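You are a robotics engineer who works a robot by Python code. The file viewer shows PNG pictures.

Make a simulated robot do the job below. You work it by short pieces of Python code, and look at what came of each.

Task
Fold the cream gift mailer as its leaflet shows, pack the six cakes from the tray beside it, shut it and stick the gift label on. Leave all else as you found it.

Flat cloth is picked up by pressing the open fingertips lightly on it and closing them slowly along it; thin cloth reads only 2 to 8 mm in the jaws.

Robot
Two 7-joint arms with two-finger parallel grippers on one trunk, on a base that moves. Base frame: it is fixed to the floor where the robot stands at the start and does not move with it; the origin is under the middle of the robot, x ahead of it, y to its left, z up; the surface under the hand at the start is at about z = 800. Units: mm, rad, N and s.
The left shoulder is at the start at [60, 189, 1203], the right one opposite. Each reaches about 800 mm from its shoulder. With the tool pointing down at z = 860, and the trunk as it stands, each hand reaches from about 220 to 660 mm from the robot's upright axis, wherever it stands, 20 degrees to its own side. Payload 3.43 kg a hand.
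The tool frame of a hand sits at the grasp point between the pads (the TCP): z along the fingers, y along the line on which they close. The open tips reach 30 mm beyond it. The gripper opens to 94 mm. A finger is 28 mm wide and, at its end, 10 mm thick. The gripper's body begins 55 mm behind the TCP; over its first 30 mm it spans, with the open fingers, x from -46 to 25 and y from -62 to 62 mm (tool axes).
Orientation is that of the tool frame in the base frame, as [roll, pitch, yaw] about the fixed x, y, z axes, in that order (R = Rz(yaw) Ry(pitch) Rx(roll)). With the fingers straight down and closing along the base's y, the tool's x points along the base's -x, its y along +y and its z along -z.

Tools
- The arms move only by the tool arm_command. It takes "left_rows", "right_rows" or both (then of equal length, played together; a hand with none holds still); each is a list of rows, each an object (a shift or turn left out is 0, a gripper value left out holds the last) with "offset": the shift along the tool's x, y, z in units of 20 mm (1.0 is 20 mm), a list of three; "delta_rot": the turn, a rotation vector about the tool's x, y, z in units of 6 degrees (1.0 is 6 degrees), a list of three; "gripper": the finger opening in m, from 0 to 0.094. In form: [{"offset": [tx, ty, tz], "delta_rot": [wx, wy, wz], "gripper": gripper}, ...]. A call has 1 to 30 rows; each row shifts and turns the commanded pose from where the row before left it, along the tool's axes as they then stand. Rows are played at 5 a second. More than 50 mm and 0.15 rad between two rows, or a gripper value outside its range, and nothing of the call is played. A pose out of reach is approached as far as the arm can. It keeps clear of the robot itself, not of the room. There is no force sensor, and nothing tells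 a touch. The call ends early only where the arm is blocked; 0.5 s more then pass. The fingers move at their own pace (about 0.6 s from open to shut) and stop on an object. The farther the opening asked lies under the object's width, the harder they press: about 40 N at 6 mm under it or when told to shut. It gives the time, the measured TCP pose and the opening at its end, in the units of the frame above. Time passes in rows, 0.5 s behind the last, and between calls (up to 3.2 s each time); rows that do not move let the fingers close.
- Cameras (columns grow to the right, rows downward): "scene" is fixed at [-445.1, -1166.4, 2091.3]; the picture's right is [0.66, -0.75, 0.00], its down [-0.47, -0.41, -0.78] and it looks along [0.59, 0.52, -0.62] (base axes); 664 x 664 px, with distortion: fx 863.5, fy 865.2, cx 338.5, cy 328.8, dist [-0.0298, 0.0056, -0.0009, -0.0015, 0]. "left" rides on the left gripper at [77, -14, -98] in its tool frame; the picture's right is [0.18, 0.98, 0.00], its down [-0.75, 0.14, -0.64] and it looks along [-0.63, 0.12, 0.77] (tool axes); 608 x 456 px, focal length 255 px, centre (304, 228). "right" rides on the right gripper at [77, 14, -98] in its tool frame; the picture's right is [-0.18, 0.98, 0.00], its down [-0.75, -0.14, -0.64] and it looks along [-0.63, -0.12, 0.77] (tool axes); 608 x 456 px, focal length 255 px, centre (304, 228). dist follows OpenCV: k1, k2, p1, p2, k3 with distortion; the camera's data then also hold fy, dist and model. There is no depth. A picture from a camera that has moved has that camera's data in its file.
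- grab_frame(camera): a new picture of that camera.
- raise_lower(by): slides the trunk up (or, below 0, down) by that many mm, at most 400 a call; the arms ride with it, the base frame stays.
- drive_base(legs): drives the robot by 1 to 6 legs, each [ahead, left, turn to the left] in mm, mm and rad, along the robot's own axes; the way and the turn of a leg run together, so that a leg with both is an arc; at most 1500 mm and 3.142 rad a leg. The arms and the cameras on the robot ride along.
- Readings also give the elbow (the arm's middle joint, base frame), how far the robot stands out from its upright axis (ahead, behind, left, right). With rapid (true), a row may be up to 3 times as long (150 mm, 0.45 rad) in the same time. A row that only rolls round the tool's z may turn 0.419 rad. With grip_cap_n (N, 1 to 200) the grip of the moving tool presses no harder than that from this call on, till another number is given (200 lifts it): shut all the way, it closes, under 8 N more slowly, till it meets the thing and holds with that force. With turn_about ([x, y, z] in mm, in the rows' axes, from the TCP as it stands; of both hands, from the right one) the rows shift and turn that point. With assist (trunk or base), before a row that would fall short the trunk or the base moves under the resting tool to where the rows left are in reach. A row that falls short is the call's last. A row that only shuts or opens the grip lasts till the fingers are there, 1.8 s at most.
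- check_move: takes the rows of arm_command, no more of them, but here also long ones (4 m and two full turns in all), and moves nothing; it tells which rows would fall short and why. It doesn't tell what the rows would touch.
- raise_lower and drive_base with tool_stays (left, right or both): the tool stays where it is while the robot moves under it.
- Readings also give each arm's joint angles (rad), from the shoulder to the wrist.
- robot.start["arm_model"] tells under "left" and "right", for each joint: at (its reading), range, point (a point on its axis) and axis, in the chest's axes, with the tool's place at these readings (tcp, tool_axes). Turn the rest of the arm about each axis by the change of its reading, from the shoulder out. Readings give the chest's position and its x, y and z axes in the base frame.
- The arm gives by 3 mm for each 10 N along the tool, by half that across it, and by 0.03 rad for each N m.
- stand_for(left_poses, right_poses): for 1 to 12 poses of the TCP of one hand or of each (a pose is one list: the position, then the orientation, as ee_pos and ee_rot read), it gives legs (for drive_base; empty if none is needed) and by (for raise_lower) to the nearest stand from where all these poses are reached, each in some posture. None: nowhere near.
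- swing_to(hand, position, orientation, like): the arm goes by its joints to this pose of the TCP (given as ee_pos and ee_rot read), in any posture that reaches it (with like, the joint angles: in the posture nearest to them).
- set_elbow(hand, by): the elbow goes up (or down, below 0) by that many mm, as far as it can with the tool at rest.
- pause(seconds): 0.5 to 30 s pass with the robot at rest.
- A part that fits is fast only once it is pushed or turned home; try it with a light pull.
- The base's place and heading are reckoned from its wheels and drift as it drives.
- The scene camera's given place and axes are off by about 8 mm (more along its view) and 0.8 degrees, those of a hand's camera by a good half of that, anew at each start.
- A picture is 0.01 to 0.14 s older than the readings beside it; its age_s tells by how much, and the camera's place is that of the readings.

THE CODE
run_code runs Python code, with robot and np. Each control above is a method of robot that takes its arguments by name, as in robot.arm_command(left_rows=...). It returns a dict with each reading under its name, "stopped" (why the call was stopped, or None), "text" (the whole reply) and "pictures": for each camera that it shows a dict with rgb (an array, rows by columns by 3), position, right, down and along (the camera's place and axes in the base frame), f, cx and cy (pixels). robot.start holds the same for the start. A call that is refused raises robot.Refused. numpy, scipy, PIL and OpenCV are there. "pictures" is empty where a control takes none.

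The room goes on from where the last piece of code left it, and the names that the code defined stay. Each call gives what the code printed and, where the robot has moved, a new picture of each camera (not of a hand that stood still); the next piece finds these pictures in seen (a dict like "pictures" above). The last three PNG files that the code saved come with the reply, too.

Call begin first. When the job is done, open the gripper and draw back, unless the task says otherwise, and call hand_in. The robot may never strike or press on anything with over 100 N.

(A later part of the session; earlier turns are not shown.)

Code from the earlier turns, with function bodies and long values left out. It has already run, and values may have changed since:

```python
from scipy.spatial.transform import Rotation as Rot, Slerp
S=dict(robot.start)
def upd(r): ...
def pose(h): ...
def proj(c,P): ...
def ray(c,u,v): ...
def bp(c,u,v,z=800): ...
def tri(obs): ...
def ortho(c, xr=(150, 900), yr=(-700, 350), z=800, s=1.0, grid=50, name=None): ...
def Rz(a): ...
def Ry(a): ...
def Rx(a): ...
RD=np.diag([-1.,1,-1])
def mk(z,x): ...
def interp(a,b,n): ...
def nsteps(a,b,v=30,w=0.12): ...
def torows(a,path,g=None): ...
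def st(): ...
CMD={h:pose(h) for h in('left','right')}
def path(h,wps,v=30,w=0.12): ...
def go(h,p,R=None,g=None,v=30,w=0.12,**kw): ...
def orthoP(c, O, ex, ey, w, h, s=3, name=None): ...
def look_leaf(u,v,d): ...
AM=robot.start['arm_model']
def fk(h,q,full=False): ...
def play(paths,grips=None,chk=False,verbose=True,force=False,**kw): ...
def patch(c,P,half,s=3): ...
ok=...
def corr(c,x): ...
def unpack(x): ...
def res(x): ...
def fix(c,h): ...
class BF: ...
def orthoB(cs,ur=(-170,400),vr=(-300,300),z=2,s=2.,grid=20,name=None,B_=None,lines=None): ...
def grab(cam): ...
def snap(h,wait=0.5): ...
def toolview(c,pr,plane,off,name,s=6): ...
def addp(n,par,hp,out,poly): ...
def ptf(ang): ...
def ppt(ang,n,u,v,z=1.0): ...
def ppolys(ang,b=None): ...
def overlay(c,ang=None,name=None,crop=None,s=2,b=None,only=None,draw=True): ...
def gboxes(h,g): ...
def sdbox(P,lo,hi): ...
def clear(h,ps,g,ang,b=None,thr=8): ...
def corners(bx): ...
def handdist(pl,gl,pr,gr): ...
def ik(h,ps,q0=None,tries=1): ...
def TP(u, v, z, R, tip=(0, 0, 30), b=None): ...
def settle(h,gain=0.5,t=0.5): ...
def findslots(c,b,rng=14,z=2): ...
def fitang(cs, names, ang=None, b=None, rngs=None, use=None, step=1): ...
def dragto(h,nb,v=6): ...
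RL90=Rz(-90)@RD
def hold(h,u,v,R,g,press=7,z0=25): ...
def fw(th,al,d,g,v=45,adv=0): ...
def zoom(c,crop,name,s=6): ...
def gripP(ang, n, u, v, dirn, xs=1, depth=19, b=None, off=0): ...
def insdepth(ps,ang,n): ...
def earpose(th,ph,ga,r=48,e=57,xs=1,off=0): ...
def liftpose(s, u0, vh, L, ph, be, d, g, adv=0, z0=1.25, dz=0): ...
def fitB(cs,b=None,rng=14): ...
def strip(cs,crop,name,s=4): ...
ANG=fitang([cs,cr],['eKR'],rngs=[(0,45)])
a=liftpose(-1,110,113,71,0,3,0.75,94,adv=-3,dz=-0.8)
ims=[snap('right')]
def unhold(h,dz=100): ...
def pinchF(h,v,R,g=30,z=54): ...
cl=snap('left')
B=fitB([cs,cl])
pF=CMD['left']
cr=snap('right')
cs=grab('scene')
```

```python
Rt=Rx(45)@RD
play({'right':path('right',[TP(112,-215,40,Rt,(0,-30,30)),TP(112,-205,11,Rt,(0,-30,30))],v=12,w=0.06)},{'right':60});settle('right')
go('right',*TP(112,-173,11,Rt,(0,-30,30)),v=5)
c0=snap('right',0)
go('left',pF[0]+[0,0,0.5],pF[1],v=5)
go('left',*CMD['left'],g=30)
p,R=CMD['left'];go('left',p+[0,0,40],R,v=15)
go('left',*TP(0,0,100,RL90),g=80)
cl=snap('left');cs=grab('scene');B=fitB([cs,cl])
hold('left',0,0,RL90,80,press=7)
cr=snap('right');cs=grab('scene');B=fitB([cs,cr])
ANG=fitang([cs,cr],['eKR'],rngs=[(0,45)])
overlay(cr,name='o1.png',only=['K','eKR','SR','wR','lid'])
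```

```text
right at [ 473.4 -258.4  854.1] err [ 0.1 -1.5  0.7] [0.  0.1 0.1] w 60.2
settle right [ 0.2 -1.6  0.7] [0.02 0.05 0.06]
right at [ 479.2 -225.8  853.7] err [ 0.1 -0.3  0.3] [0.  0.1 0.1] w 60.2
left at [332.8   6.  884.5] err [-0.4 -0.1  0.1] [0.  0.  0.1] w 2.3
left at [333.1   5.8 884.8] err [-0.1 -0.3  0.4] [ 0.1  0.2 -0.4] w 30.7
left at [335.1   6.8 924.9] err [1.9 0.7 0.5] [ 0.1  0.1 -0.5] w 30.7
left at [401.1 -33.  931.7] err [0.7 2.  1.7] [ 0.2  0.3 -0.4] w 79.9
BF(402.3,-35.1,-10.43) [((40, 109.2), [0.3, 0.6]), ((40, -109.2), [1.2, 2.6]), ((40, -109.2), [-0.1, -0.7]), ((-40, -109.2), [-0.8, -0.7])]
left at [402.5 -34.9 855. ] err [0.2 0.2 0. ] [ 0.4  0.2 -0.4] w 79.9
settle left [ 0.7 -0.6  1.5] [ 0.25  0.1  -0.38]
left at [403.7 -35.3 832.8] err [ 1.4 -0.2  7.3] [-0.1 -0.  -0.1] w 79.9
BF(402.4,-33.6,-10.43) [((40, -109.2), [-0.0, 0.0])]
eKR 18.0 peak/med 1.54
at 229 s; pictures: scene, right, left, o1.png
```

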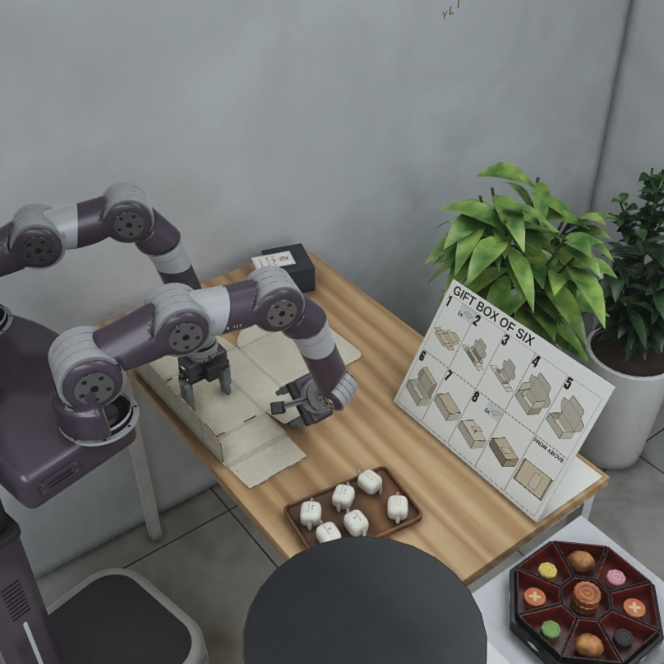

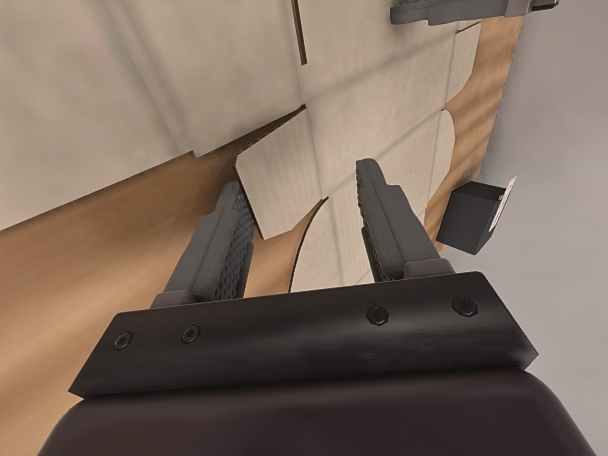

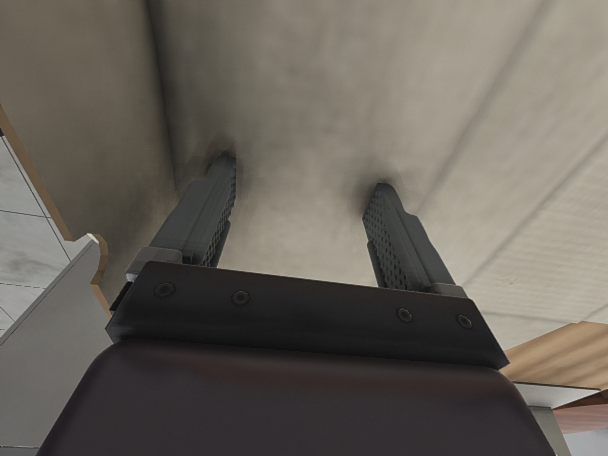

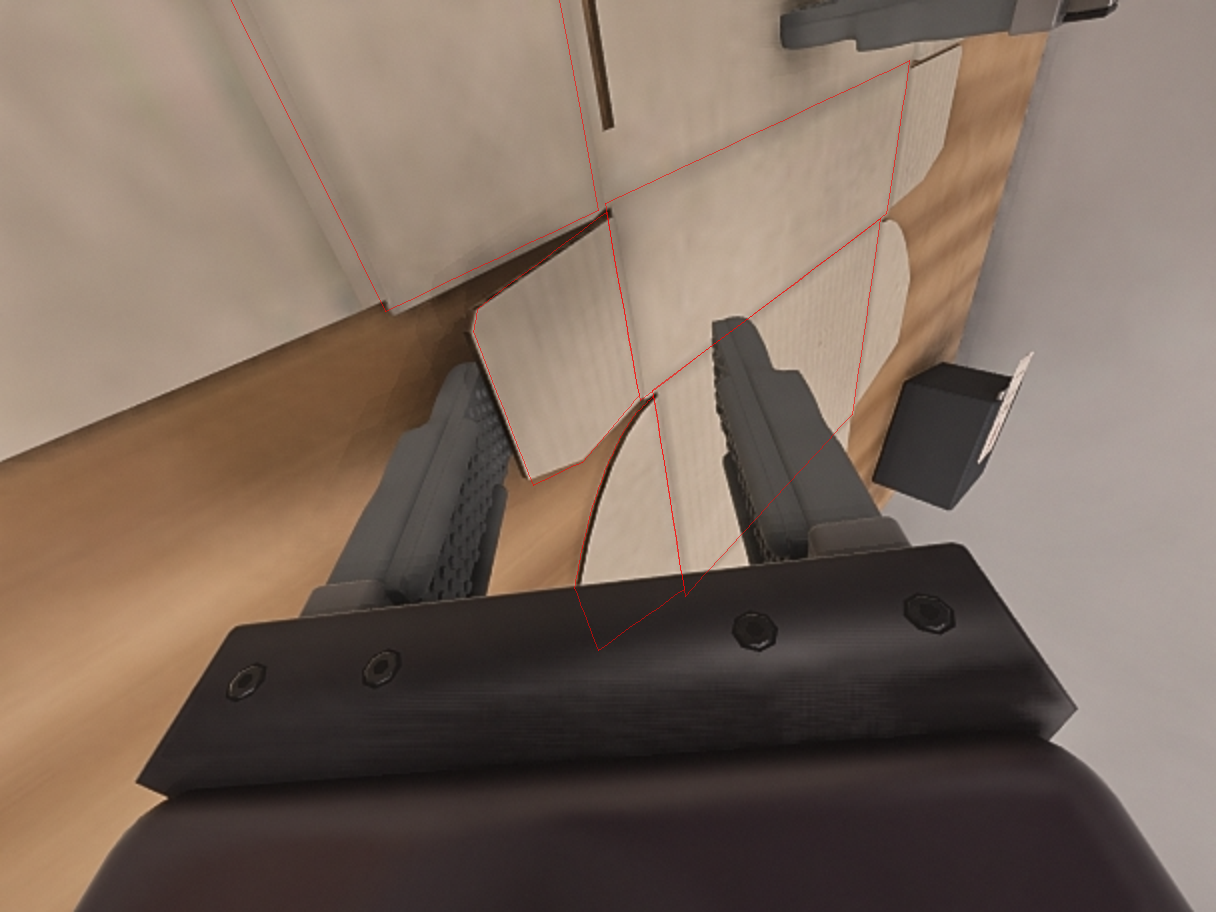

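```python
B=BF(403,-34.3,-10.43)
pth=[liftpose(-1,112,113,71,p,np.interp(p,[18,50],[45,50]),np.interp(p,[18,50],[13,20]),60,dz=-1.25+1.25) for p in np.arange(22,50.1,4)]
play({'right':pth})
gs=[52,44,36,28,20,12,6]
pth=[earpose(0,50,0,36.5,61,off=(g-2.7)/2) for g in gs]
play({'right':pth},{'right':gs})
go('right',*earpose(0,50,0,36.5,61),g=0,grip_cap_n=40);upd(robot.pause(seconds=0.5));print(S['right_gripper_width'])
pth=[earpose(t,50,0,36.5,61) for t in np.arange(3,48.1,3)]
print(clear('right',pth[-1],2.7,{**ANG,'K':48,'eKR':50},thr=20))
ok=play({'right':pth},chk=True)
if ok:
    play({'right':pth});ANG.update(K=48,eKR=50)
    cr=snap('right');cs=grab('scene')
    overlay(cs,name='o1.png',crop=(90,230,430,520),s=4)
```

```text
right at [ 485.2 -202.6  884.1] err [-1.2 -2.5 -1.4] [-0.7 -0.3 -0. ] w 60.7
EXTRA ['right hand out of reach, approached as far as the arm can: row 8 (row 8: joint 6 at its end (1 is at the shoulder); short by 4.0 mm and 0.017 rad)']
Traceback (most recent call last):
  File "code42", line 7, in <module>
    play({'right':pth},{'right':gs})
    ~~~~^^^^^^^^^^^^^^^^^^^^^^^^^^^^
  File "code8", line 33, in play
    r=upd(robot.arm_command(**args,**kw))
          ~~~~~~~~~~~~~~~~~^^^^^^^^^^^^^
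Refused: row 1 steps farther than a row can; nothing moved
at 231 s; pictures: scene, right
```

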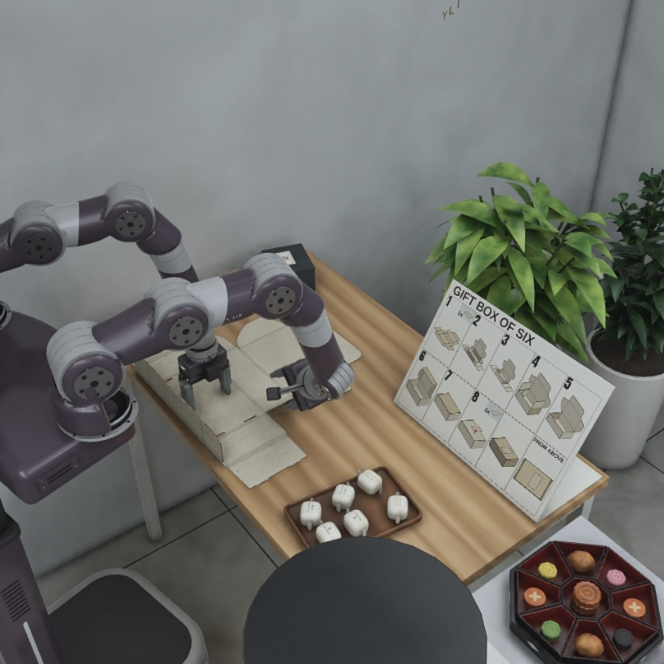

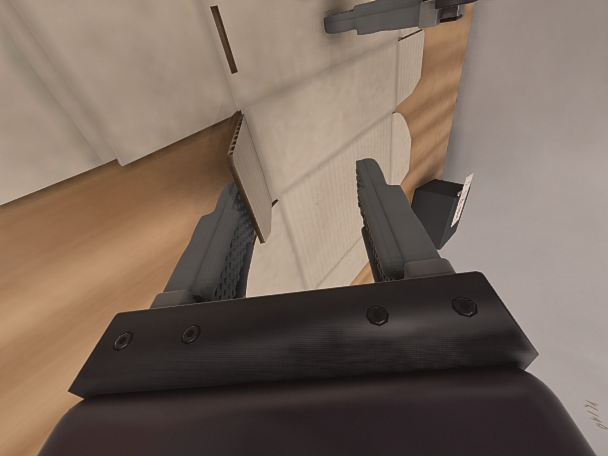

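```python
upd(robot.pause(seconds=0.5));CMD['right']=pose('right')
go('right',*earpose(0,50,0,36.5,61,off=(60-2.7)/2),v=4,w=0.04);settle('right')
gs=[52,44,36,28,20,12,6]
pth=[earpose(0,50,0,36.5,61,off=(g-2.7)/2) for g in gs]
play({'right':pth},{'right':gs})
go('right',*earpose(0,50,0,36.5,61),g=0,grip_cap_n=40);upd(robot.pause(seconds=0.5));print(S['right_gripper_width'])
pth=[earpose(t,50,0,36.5,61) for t in np.arange(3,48.1,3)]
print(clear('right',pth[-1],2.7,{**ANG,'K':48,'eKR':50},thr=20))
ok=play({'right':pth},chk=True);st()
```

```text
right at [ 488.4 -195.8  879.5] err [ 1.  -1.1 -1.4] [ 0.4  0.3 -0.1] w 60.4
settle right [ 1.3 -1.  -1.4] [ 0.37  0.28 -0.09]
right at [ 484.2 -214.8  863.3] err [ 0.6  0.2 -0.3] [ 0.  -0.   0.1] w 6.0
right at [ 483.2 -214.4  863.3] err [-0.2  1.9  0.8] [ 0.7 -0.   0.1] w 1.8
1.8
{'eFR': (5.3, 'cam'), 'eKR': (0.1, 'tip-')}
every row is in reach
left [403.7, -35.3, 832.7] [-3.142, 0.002, 1.387] 79.9 [-0.576, 1.197, 0.052, 1.649, 0.01, 0.243, -1.187]
right [483.2, -214.6, 863.1] [2.429, -0.003, 2.961] 1.8 [0.375, 1.279, 0.056, 1.499, 1.068, 0.819, -1.15]
t 236.4 base [1.5, -1.6, -0.006] chest [0.9, -1.2, 1216.6]
at 236 s; pictures: scene, right
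```

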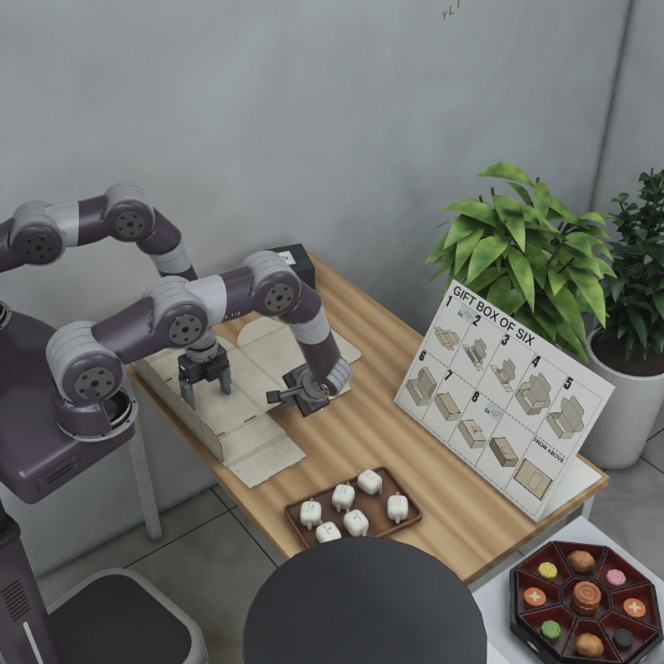

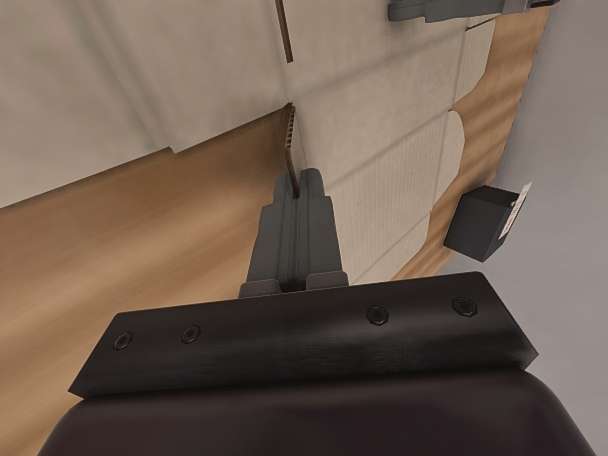

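```python
pth=[earpose(t,50,0,36.5,61,off=1.5) for t in np.arange(0,48.1,3)]
play({'right':pth});ANG.update(K=48,eKR=50)
cr=snap('right');cs=grab('scene')
overlay(cs,name='o1.png',crop=(90,230,430,520),s=4)
```

```text
right at [ 428.2 -204.3  870.9] err [2.  0.3 0.9] [-0.1  1.1 -0.6] w 1.8
at 242 s; pictures: scene, right, o1.png
```

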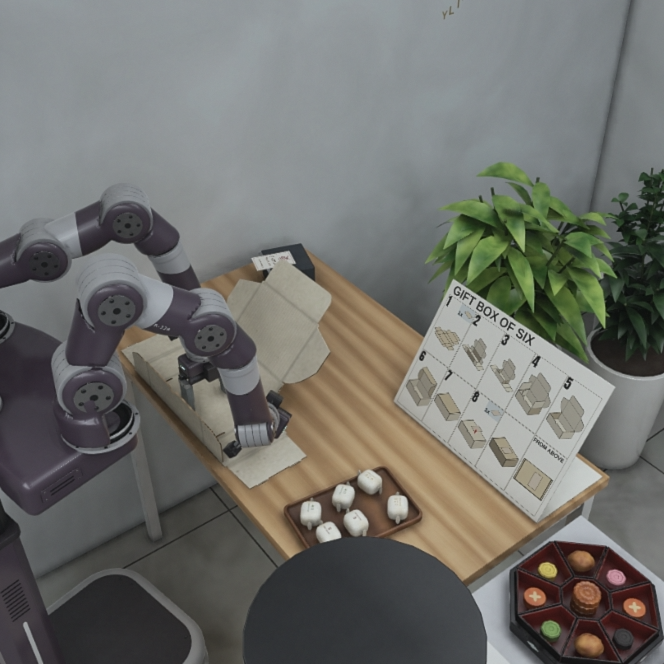

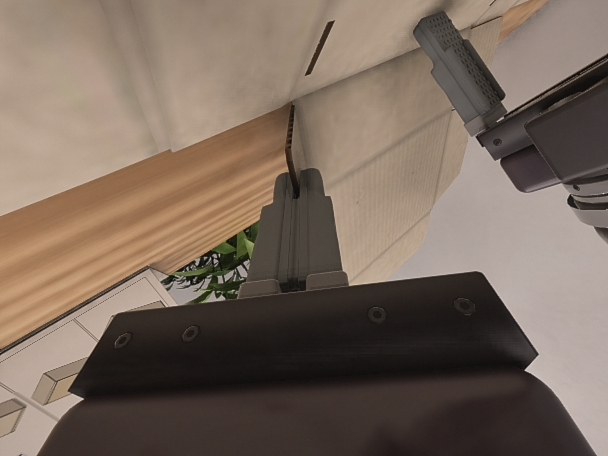

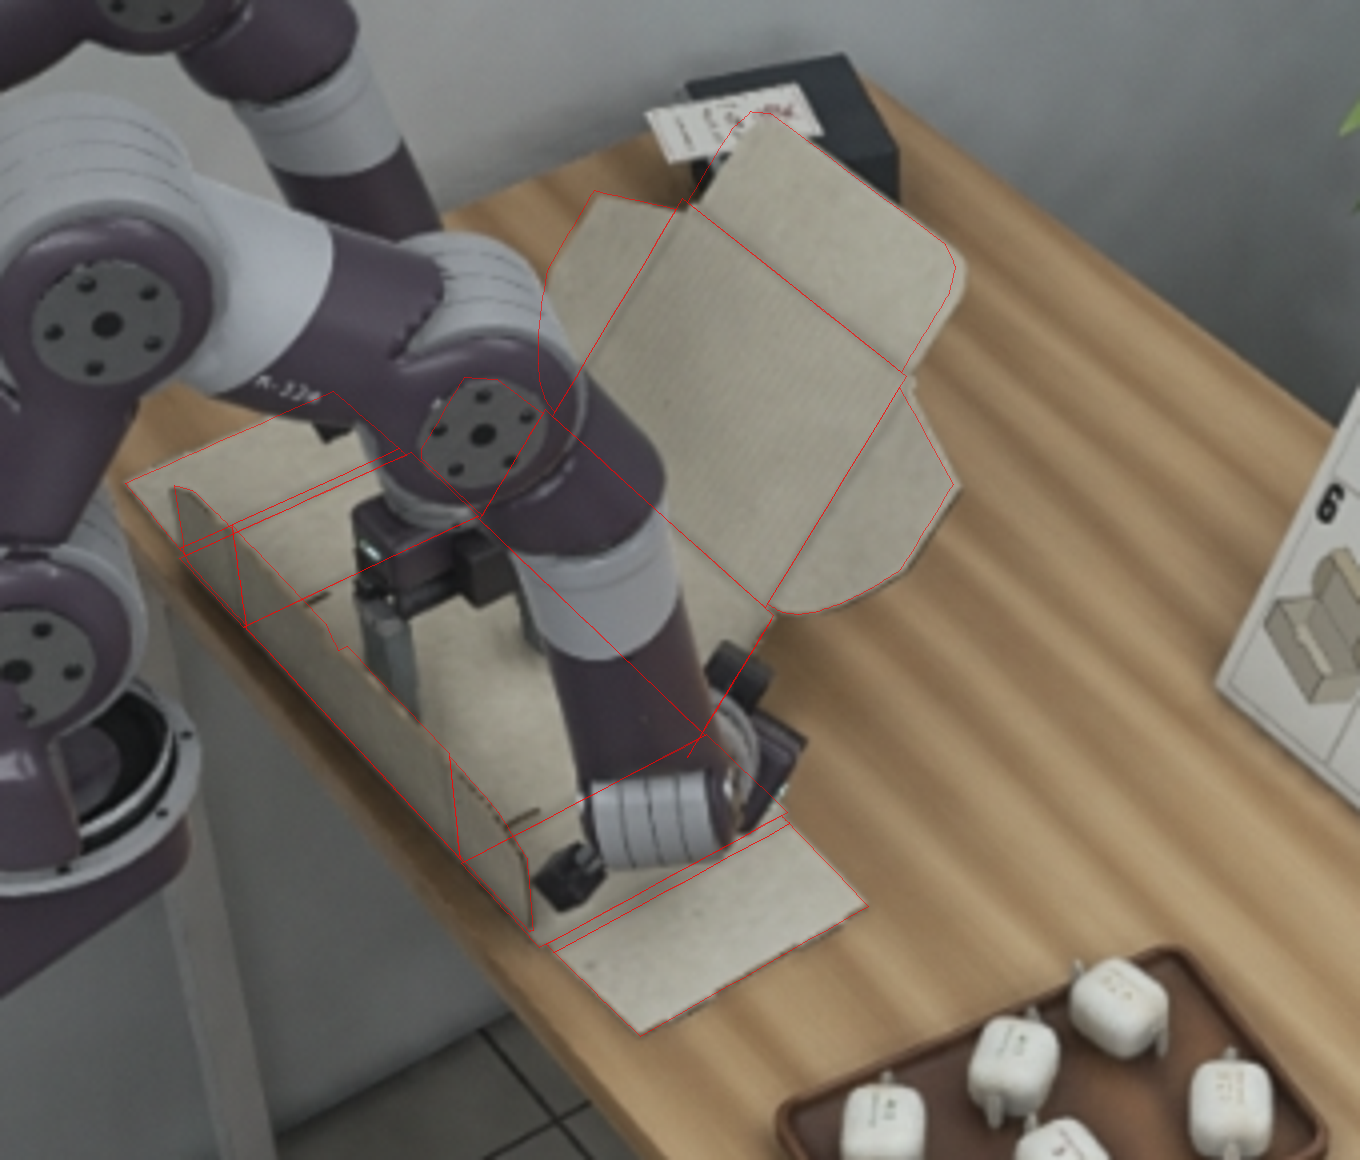

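```python
st()
def ikbest(h,ps,branch,tries=10,q0=None):
    rg=np.array(AM[h]['range']);best=(1e9,None)
    sg=1 if h=='right' else -1
    for t in range(tries):
        qi=np.array([0.3*sg,np.random.uniform(.5,1.4),np.random.uniform(0,1.2),np.random.uniform(.6,1.8),np.random.uniform(-2.5,2.5),branch*np.random.uniform(.4,.9),np.random.uniform(-2,2)]) if (t or q0 is None) else q0
        er,q=ik(h,ps,qi)
        if q[5]*branch>0 and er<best[0]: best=(er,q)
        if best[0]<0.1: break
    return best
for xs,ga,r,e in((-1,30,52,59),(-1,36,54,57),(1,42,55,55)):
    print('---',xs,ga);q=None
    for th,ph in[(22,36),(30,32),(45,26),(70,12),(88,0),(110,0),(128,0)]:
        ps=earpose(th,ph,ga,r,e,xs);a={**ANG,'K':th,'eKR':ph}
        er,q=ikbest('right',ps,-1,q0=q)
        cc=clear('right',ps,2.5,a,thr=14);cc.pop('eKR',0)
        print((th,ph),np.round(B.R.T@ps[1][:,2],2),'ik',round(er,1),np.round(q,2),cc,insdepth(ps,a,'eKR'),np.round(ps[0]-205*ps[1][:,2]))
```

```text
left [403.8, -35.4, 832.7] [3.14, 0.002, 1.389] 79.9 [-0.576, 1.257, -0.223, 1.845, 0.009, 0.26, -1.185]
right [428.4, -204.4, 870.9] [2.448, 0.817, 2.956] 1.8 [0.485, 0.386, 1.585, 1.044, 1.915, 0.967, -2.461]
t 241.6 base [1.5, -1.6, -0.006] chest [0.3, -2.0, 1189.3]
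--- -1 30
(22, 36) [-0.27  0.7  -0.66] ik 0.0 [ 0.39  1.17  0.58  0.71 -2.43 -1.31 -1.07] {} 23.6 [ 515. -378. 1001.]
(30, 32) [-0.2   0.73 -0.65] ik 0.0 [ 0.42  1.08  0.68  0.76 -2.37 -1.25 -1.28] {} 23.6 [ 492. -384.  999.]
(45, 26) [-0.09  0.78 -0.62] ik 0.0 [ 0.47  0.95  0.85  0.82 -2.24 -1.17 -1.67] {} 23.6 [ 453. -390.  996.]
(70, 12) [-0.    0.85 -0.53] ik 0.0 [ 0.54  0.93  0.99  0.75 -2.14 -1.23 -2.26] {} 23.6 [ 419. -404.  973.]
(88, 0) [-0.02  0.87 -0.5 ] ik 0.0 [ 0.55  0.94  1.06  0.63 -2.15 -1.29 -2.62] {} 23.6 [ 417. -409.  965.]
(110, 0) [ 0.17  0.87 -0.47] ik 0.0 [ 0.61  1.    0.72  1.26 -1.88 -1.12  2.92] {} 23.6 [ 356. -398.  955.]
(128, 0) [ 0.31  0.87 -0.39] ik 0.0 [ 0.67  0.99  0.87  1.24 -1.74 -1.17  2.46] {} 23.6 [ 312. -390.  930.]
--- -1 36
(22, 36) [-0.37  0.65 -0.66] ik 0.0 [ 0.36  1.47 -0.03  1.04 -2.5  -1.34 -1.04] {} 23.8 [ 540. -370. 1001.]
(30, 32) [-0.29  0.69 -0.67] ik 0.0 [ 0.39  1.38  0.03  1.16 -2.44 -1.24 -1.26] {} 23.8 [ 516. -375. 1003.]
(45, 26) [-0.16  0.73 -0.67] ik 0.0 [ 0.43  1.24  0.14  1.33 -2.29 -1.09 -1.69] {} 23.8 [ 475. -380. 1006.]
(70, 12) [-0.04  0.79 -0.61] ik 0.0 [ 0.5   1.14  0.32  1.36 -2.13 -1.06 -2.36] {} 23.8 [ 431. -391.  993.]
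(88, 0) [-0.02  0.81 -0.59] ik 0.0 [ 0.52  1.03  0.58  1.2  -2.12 -1.09 -2.74] {} 23.8 [ 420. -395.  987.]
(110, 0) [ 0.2   0.81 -0.55] ik 0.0 [ 0.58  0.97  0.63  1.45 -1.79 -1.    2.83] {} 23.8 [ 351. -382.  976.]
(128, 0) [ 0.36  0.81 -0.46] ik 0.0 [ 0.65  0.95  0.8   1.43 -1.59 -1.09  2.33] {} 23.8 [ 301. -373.  948.]
--- 1 42
(22, 36) [-0.46  0.6  -0.66] ik 0.0 [ 0.33  1.52  0.03  0.82 -2.58 -1.48  2.2 ] {} 23.9 [ 563. -361.  999.]
(30, 32) [-0.38  0.63 -0.68] ik 0.0 [ 0.35  1.38  0.11  0.98 -2.53 -1.34  1.99] {} 23.9 [ 540. -365. 1005.]
(45, 26) [-0.24  0.67 -0.7 ] ik 0.0 [ 0.39  1.19  0.25  1.18 -2.41 -1.13  1.59] {} 23.9 [ 496. -369. 1015.]
(70, 12) [-0.08  0.73 -0.68] ik 0.0 [ 0.45  1.04  0.44  1.29 -2.21 -1.    0.88] {} 23.9 [ 444. -377. 1010.]
(88, 0) [-0.02  0.74 -0.67] ik 0.0 [ 0.48  0.98  0.54  1.3  -2.13 -0.98  0.42] {} 23.9 [ 424. -378. 1006.]
(110, 0) [ 0.23  0.74 -0.63] ik 0.0 [ 0.54  0.78  0.85  1.38 -1.74 -0.9  -0.29] {} 23.9 [ 348. -364.  994.]
(128, 0) [ 0.41  0.74 -0.53] ik 0.0 [ 0.61  0.75  1.07  1.33 -1.49 -1.02 -0.82] {'table': (12.8, 'cam')} 23.9 [ 293. -354.  963.]
at 242 s; pictures: none, as the robot has not moved
```

```python
play({'right':[earpose(t,50,0,36.5,61,off=1.5) for t in np.arange(45,21.9,-3.3)]})
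go('right',*CMD['right'],g=50)
p,R=CMD['right'];go('right',p-R[:,2]*45,R,v=10)
cr=snap('right');cs=grab('scene')
ANG=fitang([cs],['K'],rngs=[(10,45)],use={'K':['lid','tuck','wR','wL']},step=0.5)
ANG=fitang([cs,cr],['eKR'],rngs=[(10,50)])
overlay(cr,name='o1.png',only=['K','eKR','SR','wR','lid'])
p,R=CMD['right'];go('right',p+[-20,-90,110],R,v=25);st()
```

```text
right at [ 458.3 -209.4  872.9] err [0.1 1.1 0.3] [ 0.   0.2 -0.5] w 1.6
right at [ 458.8 -209.5  872.5] err [ 0.6  1.  -0.1] [-0.   0.2 -0.2] w 49.7
right at [ 440.  -235.3  904.2] err [-0.3  1.3 -0.4] [-0.   0.2 -0.3] w 49.7
K 18.0 peak/med 2.08
eKR 36.0 peak/med 1.69
right at [ 421.9 -326.  1017. ] err [1.6 0.6 2.4] [-0.   0.  -0.2] w 49.7
left [403.6, -35.4, 832.8] [-3.142, 0.002, 1.387] 79.9 [-0.576, 1.203, 0.01, 1.679, 0.01, 0.246, -1.19]
right [421.9, -326.0, 1017.0] [2.444, 0.382, 2.957] 49.7 [0.738, 0.347, 0.878, 1.4, 1.012, 0.96, -1.489]
t 247.9 base [1.5, -1.6, -0.006] chest [0.3, -1.7, 1211.5]
at 248 s; pictures: scene, right, o1.png
```

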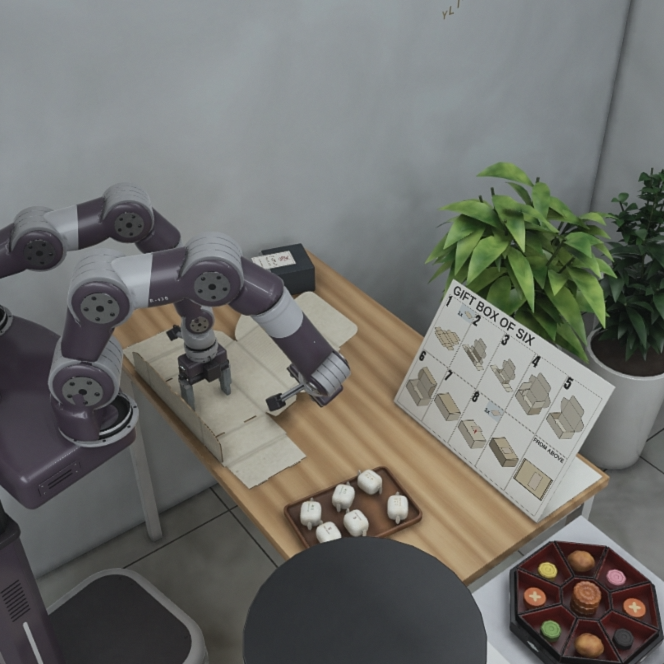

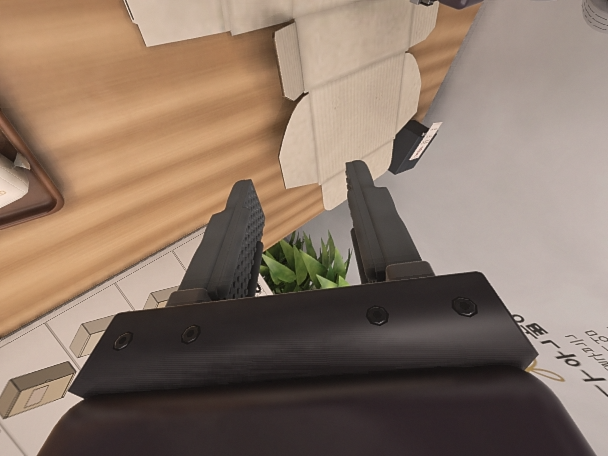

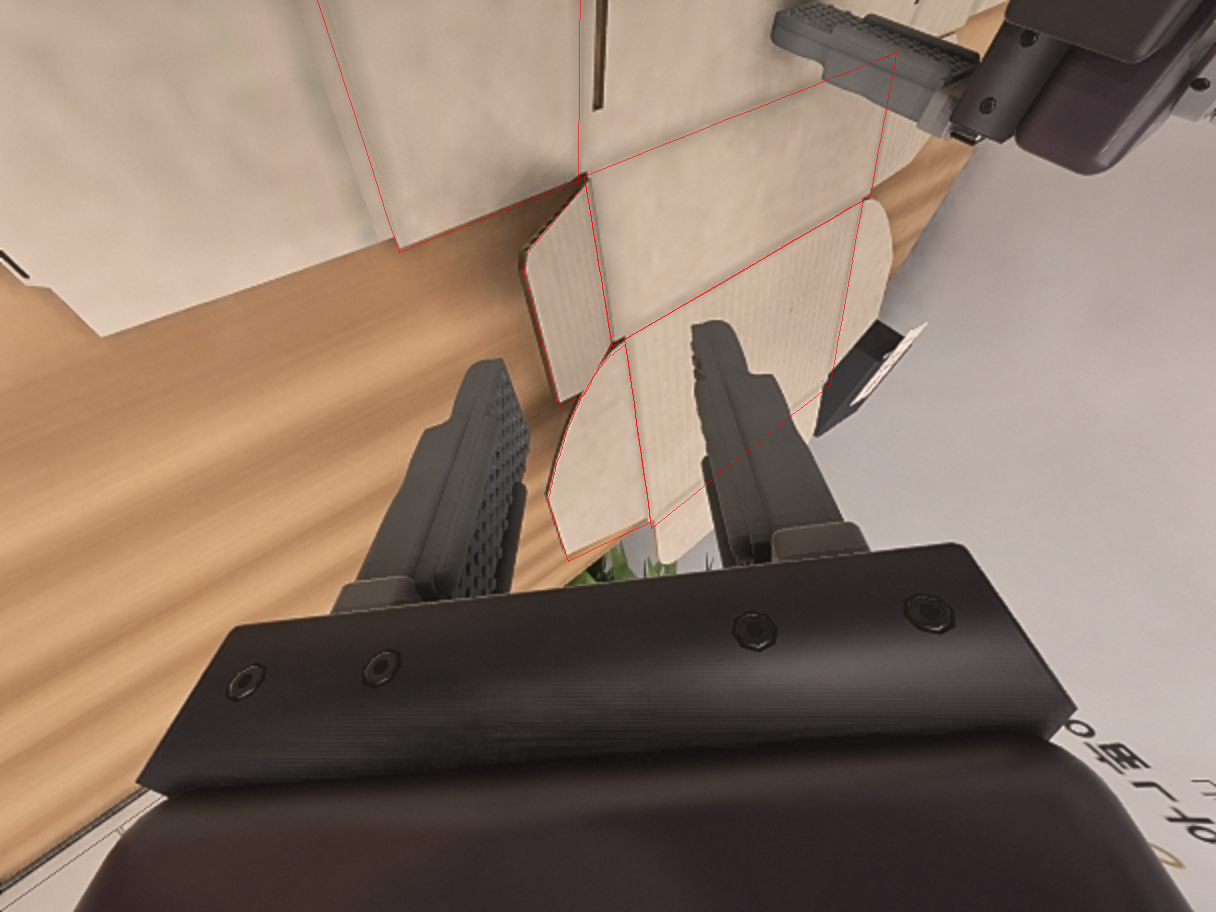

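```python
ANG['K']=18.5
def eul(R): return Rot.from_matrix(R).as_euler('xyz').tolist()
def simswing(h,q1):
    q0=np.array(S[h+'_joint angles'])
    for t in np.linspace(0,1,9):
        p,R,pts=fk(h,q0+(q1-q0)*t,True);print(np.round(p+30*R[:,2]),np.round(pts[5]),np.round(p+R@[90,0,-110]))
def swing(h,ps,q):
    r=upd(robot.swing_to(hand=h,position=[float(x) for x in ps[0]],orientation=eul(ps[1]),like=[float(x) for x in q]))
    upd(robot.pause(seconds=0.5))
    p,R=pose(h);print('swung',p-ps[0],S[h+'_joint angles'],r['stopped']);CMD[h]=(p,R)
    if np.linalg.norm(p-ps[0])<4: CMD[h]=((p+ps[0])/2,R@Rot.from_rotvec(Rot.from_matrix(R.T@ps[1]).as_rotvec()/2).as_matrix())
Rg=earpose(45,30,42,55,55)[1]
go('right',[380,-360,1080],None)
tg=(np.array([400,-330,1060.]),Rg)
er,q=ikbest('right',tg,-1,q0=np.array([0.7,0.5,0.6,1.2,-2.2,-1.2,1.5]));print(er,q)
simswing('right',q)
```

```text
right hand would fall short: row 3 (row 3: joint 6 at its end (1 is at the shoulder); short by 22.0 mm and 0.0 rad; another posture of the arm reaches the last pose; with assist the robot looks for a place from which the rows are in reach)
Traceback (most recent call last):
  File "code47", line 14, in <module>
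    go('right',[380,-360,1080],None)
    ~~^^^^^^^^^^^^^^^^^^^^^^^^^^^^^^
  File "code4", line 34, in go
    return play({h:path(h,[(p,R)],v,w)},{h:g},**kw)
  File "code8", line 32, in play
    print(t);raise RuntimeError('not in reach')
             ^^^^^^^^^^^^^^^^^^^^^^^^^^^^^^^^^^
RuntimeError: not in reach
at 248 s; pictures: scene
```

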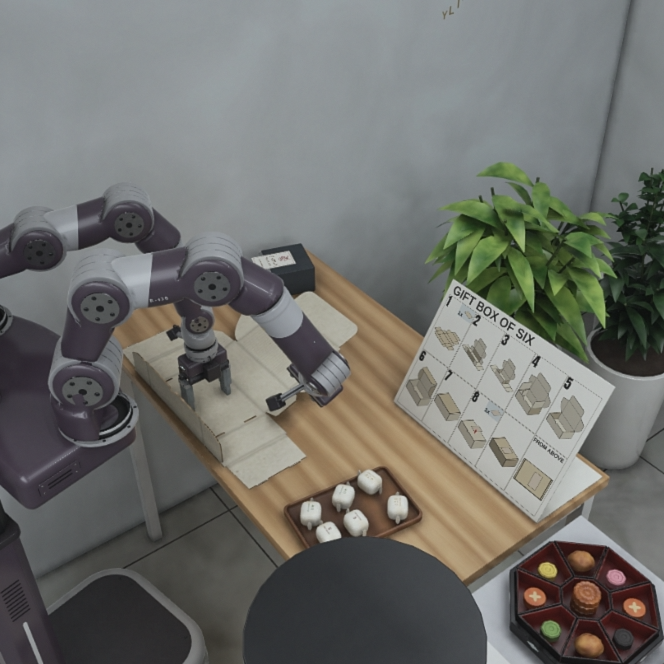

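```python
tg=(np.array([400,-300,1020.]),Rg)
er,q=ikbest('right',tg,-1,q0=np.array([0.7,0.5,0.6,1.2,-2.2,-1.2,1.5]));print(er,q)
simswing('right',q)
```

```text
5.939211005162705e-06 [ 0.604  0.573  0.651  1.277 -2.586 -1.248  1.617]
[ 433. -309.  997.] [ 339. -445. 1165.] [ 295. -375. 1063.]
[ 390. -375.  945.] [ 349. -445. 1166.] [ 277. -407. 1063.]
[ 392. -458.  934.] [ 359. -445. 1166.] [ 284. -442. 1060.]
[ 440. -516.  955.] [ 369. -444. 1167.] [ 312. -474. 1053.]
[ 509. -516.  987.] [ 379. -444. 1168.] [ 357. -489. 1047.]
[ 560. -460. 1009.] [ 389. -443. 1169.] [ 398. -475. 1043.]
[ 560. -374. 1012.] [ 399. -441. 1170.] [ 410. -440. 1039.]
[ 499. -302. 1002.] [ 409. -440. 1170.] [ 381. -412. 1045.]
[ 397. -280.  998.] [ 419. -438. 1171.] [ 333. -413. 1075.]
at 248 s; pictures: none, as the robot has not moved
```

```python
swing('right',tg,q)
g2=earpose(20,35,42,55,55,off=1.5)
pre=(g2[0]-g2[1][:,2]*40,g2[1])
pth=path('right',[(pre[0]+[-30,-20,50],pre[1]),pre],v=20,w=0.08)
print([clear('right',p,30,ANG,thr=15) for p in pth[-4:]])
play({'right':pth},{'right':30});settle('right',0.6)
cr=snap('right',0);cs=grab('scene')
overlay(cr,name='o1.png',only=['K','eKR','SR','wR','lid']);st()
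```

```text
swung [ 0.6  0.5 -0.6] [0.604, 0.616, 0.442, 1.45, -2.585, -1.239, 1.613] None
[{}, {}, {}, {}]
right at [ 507.7 -249.1  888.4] err [-2.4  1.3  0.4] [ 0.3 -0.   0.1] w 29.7
settle right [-2.5  1.   0.3] [ 0.36 -0.08 -0.04]
left [403.7, -35.4, 832.7] [-3.142, 0.002, 1.387] 79.9 [-0.576, 1.236, -0.171, 1.819, 0.01, 0.255, -1.187]
right [507.6, -249.4, 888.3] [2.251, -0.103, -2.74] 29.7 [0.368, 1.641, -0.007, 0.515, -2.597, -1.721, 2.293]
t 255.2 base [1.5, -1.6, -0.006] chest [1.3, -0.3, 1191.6]
at 255 s; pictures: scene, right, o1.png
```

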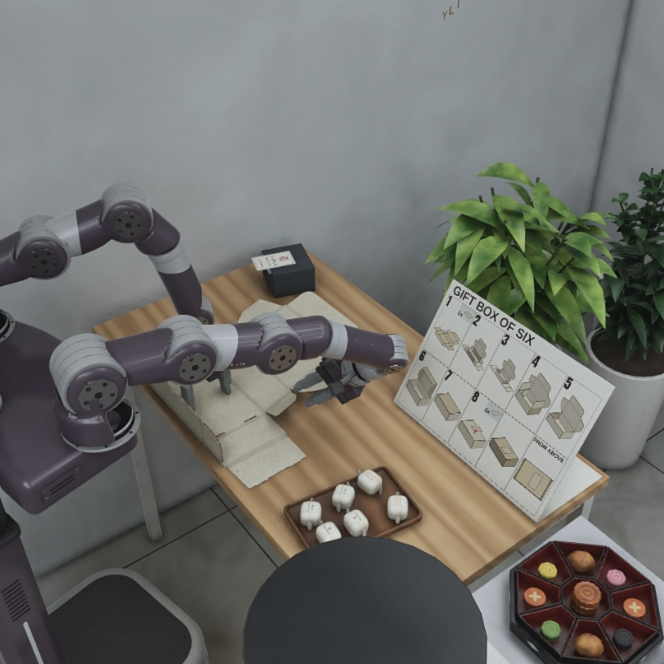

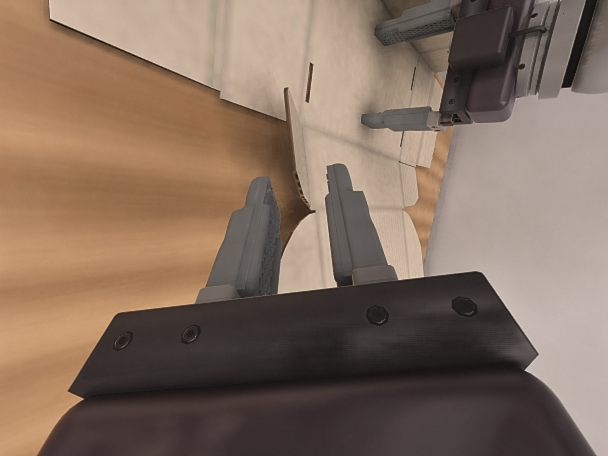

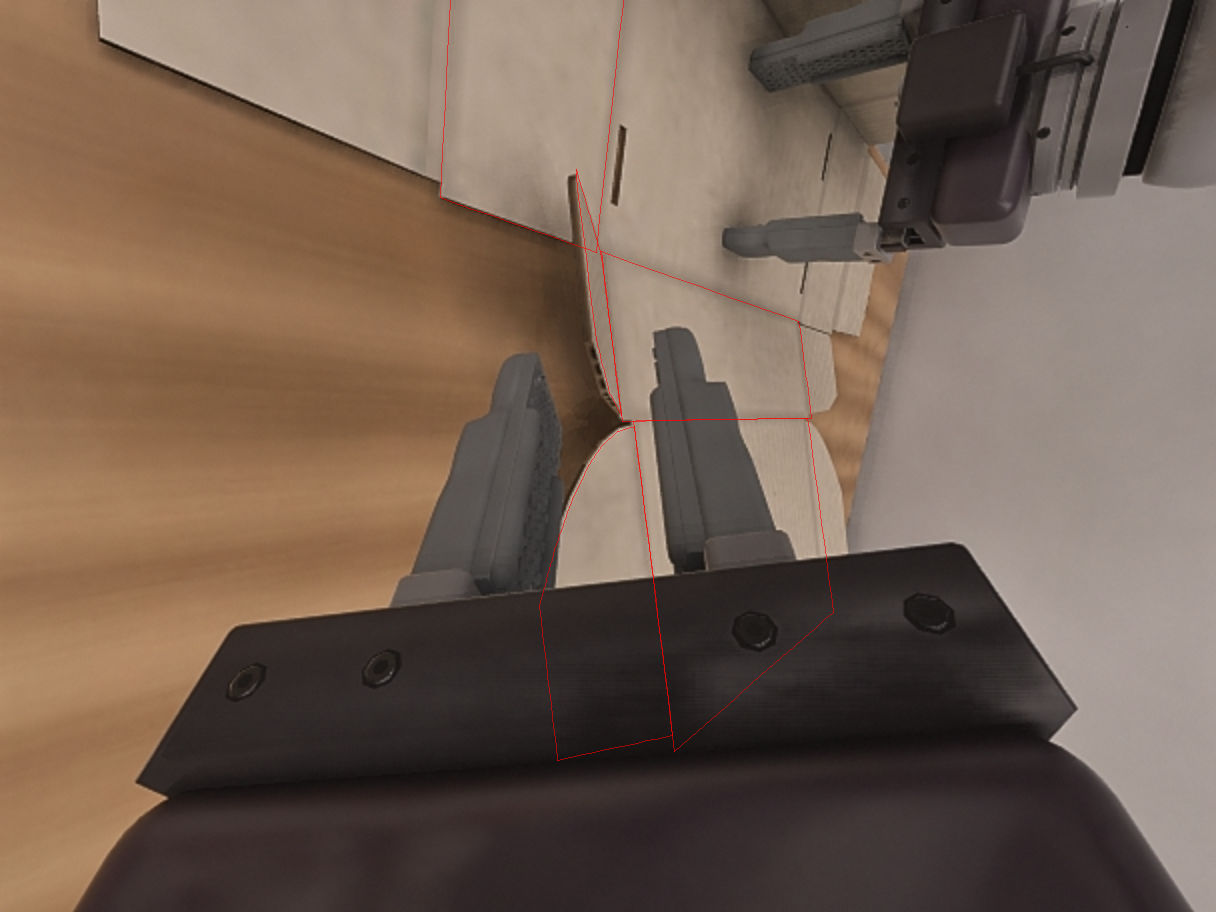

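```python
E2=lambda t,p: earpose(t,p,42,55,55,off=1.0)
go('right',*E2(19,35),v=6)
go('right',*CMD['right'],g=0,grip_cap_n=45);upd(robot.pause(seconds=0.5));print(S['right_gripper_width'])
ths=np.arange(22,86.1,3.2)
pth=[E2(t,np.interp(t,[19,45,70,86],[35,26,11,0])) for t in ths]
print(clear('left',CMD['left'],80,{**ANG,'K':86,'eKR':0},thr=25),min(handdist(CMD['left'],80,p,2.5) for p in pth))
play({'right':pth});ANG.update(K=86,eKR=0)
cr=snap('right');cs=grab('scene')
ANG=fitang([cs],['K'],rngs=[(70,100)],use={'K':['lid','tuck','wR','wL']},step=0.5)
overlay(cs,name='o1.png',crop=(90,200,430,520),s=4)
```

```text
right at [ 497.6 -224.7  861.2] err [ 0.9 -1.3 -0.4] [0.1 0.1 0.1] w 29.7
right at [ 497.1 -225.2  861.3] err [ 0.4 -1.8 -0.3] [ 0.1  0.2 -0.3] w 1.6
1.6
{'bot': (-5.9, 'tip+'), 'F': (16.6, 'fin-'), 'K': (21.8, 'fin+'), 'table': (-4.5, 'tip+')} (116.7, 'blk', 'tip+')
right at [ 449.7 -229.4  868.8] err [ 1.8 -1.6 -0.1] [ 0.4  0.1 -0.2] w 1.6
K 85.5 peak/med 1.41
at 263 s; pictures: scene, right, o1.png
```

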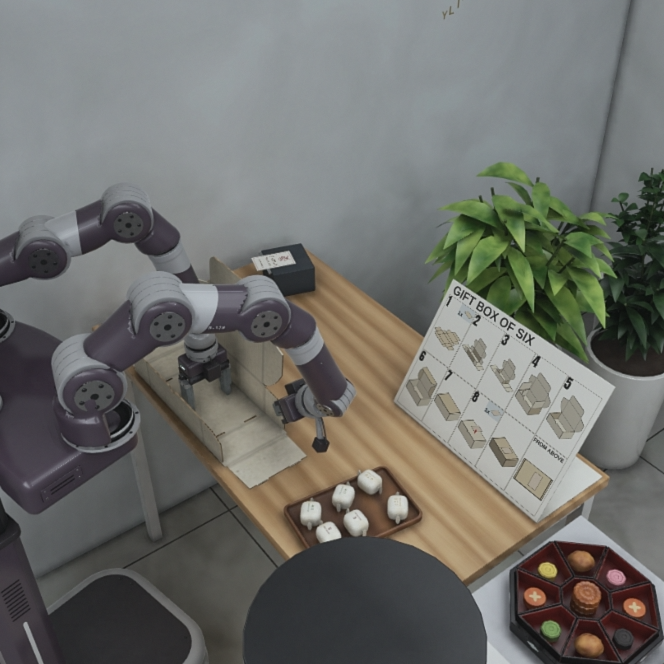

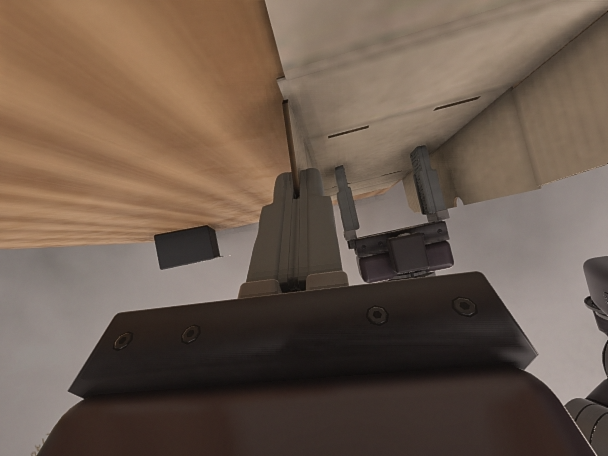

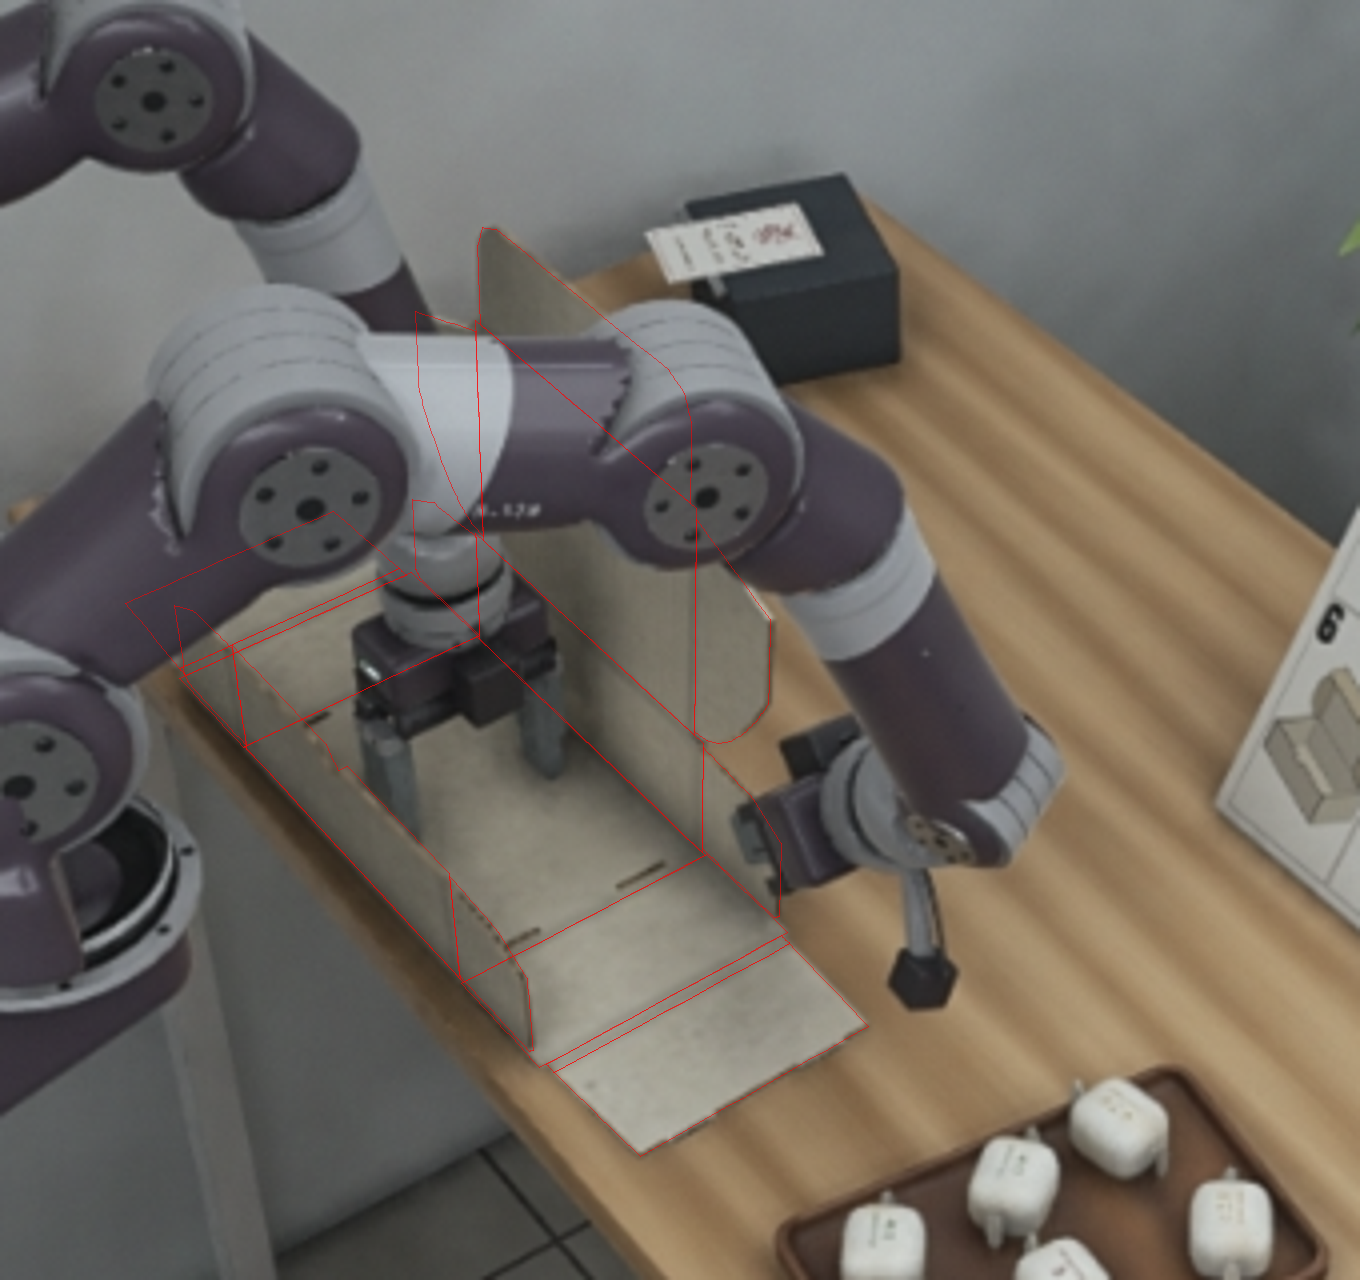

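```python
p,R=CMD['left'];go('left',p+[0,0,14],R,v=4)
go('left',*TP(-3,120,30,RL90),v=20)
pth=path('left',[TP(-3,200,40,Rz(-45)@RD),TP(20,238,30,RD)],v=20,w=0.1)
print([clear('left',p,40,ANG,thr=15) for p in pth[::3]])
play({'left':pth},{'left':40})
hold('left',20,238,RD,40,press=4)
cl=snap('left');cs=grab('scene');cr=grab('right')
for t in (100,115,128):
    a={**ANG,'K':t};ps=E2(t,0)
    print(t,clear('left',CMD['left'],40,a,thr=25),clear('right',ps,2.5,a,thr=15),np.round((corners(gboxes('right',2)['cam'])@ps[1].T+ps[0]).min(0)))
overlay(cl,name='o1.png');overlay(cs,name='o2.png',crop=(90,200,430,520),s=4)
```

```text
left at [403.1 -34.8 839.6] err [0.8 0.3 0.1] [-0.  -0.2  0. ] w 79.9
left at [421.3  86.7 859.7] err [-0.5  2.4 -0.3] [-0.2 -0.1  0. ] w 79.9
[{}, {}, {}, {}, {}, {}]
left at [467.2 198.2 860.1] err [1.4 2.1 0.1] [-0.   0.2  0.3] w 39.8
left at [467.3 197.8 855. ] err [1.5 1.7 0. ] [-0.1  0.2  0.1] w 39.8
settle left [ 0.  -0.4 -0.3] [-0.06  0.19  0.14]
left at [464.2 195.9 832.2] err [-1.6 -0.2  3.7] [-0.1  0.1  0.1] w 39.8
100 {'SL': (16.5, 'tip-'), 'bL': (9.0, 'tip-'), 'IL': (-3.5, 'tip+'), 'wL': (18.3, 'body'), 'table': (-1.5, 'tip+')} {'eKR': (-1.0, 'tip-')} [ 362. -396.  838.]
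115 {'SL': (16.5, 'tip-'), 'bL': (9.0, 'tip-'), 'IL': (-3.5, 'tip+'), 'wL': (18.0, 'body'), 'table': (-1.5, 'tip+')} {'eKR': (-1.0, 'tip-')} [ 337. -392.  825.]
128 {'eKL': (19.2, 'fin-'), 'SL': (16.5, 'tip-'), 'bL': (9.0, 'tip-'), 'IL': (-3.5, 'tip+'), 'wL': (18.7, 'body'), 'table': (-1.5, 'tip+')} {'eKR': (-1.0, 'tip-'), 'table': (12.2, 'cam')} [ 320. -389.  812.]
at 273 s; pictures: scene, left, o1.png, o2.png
```

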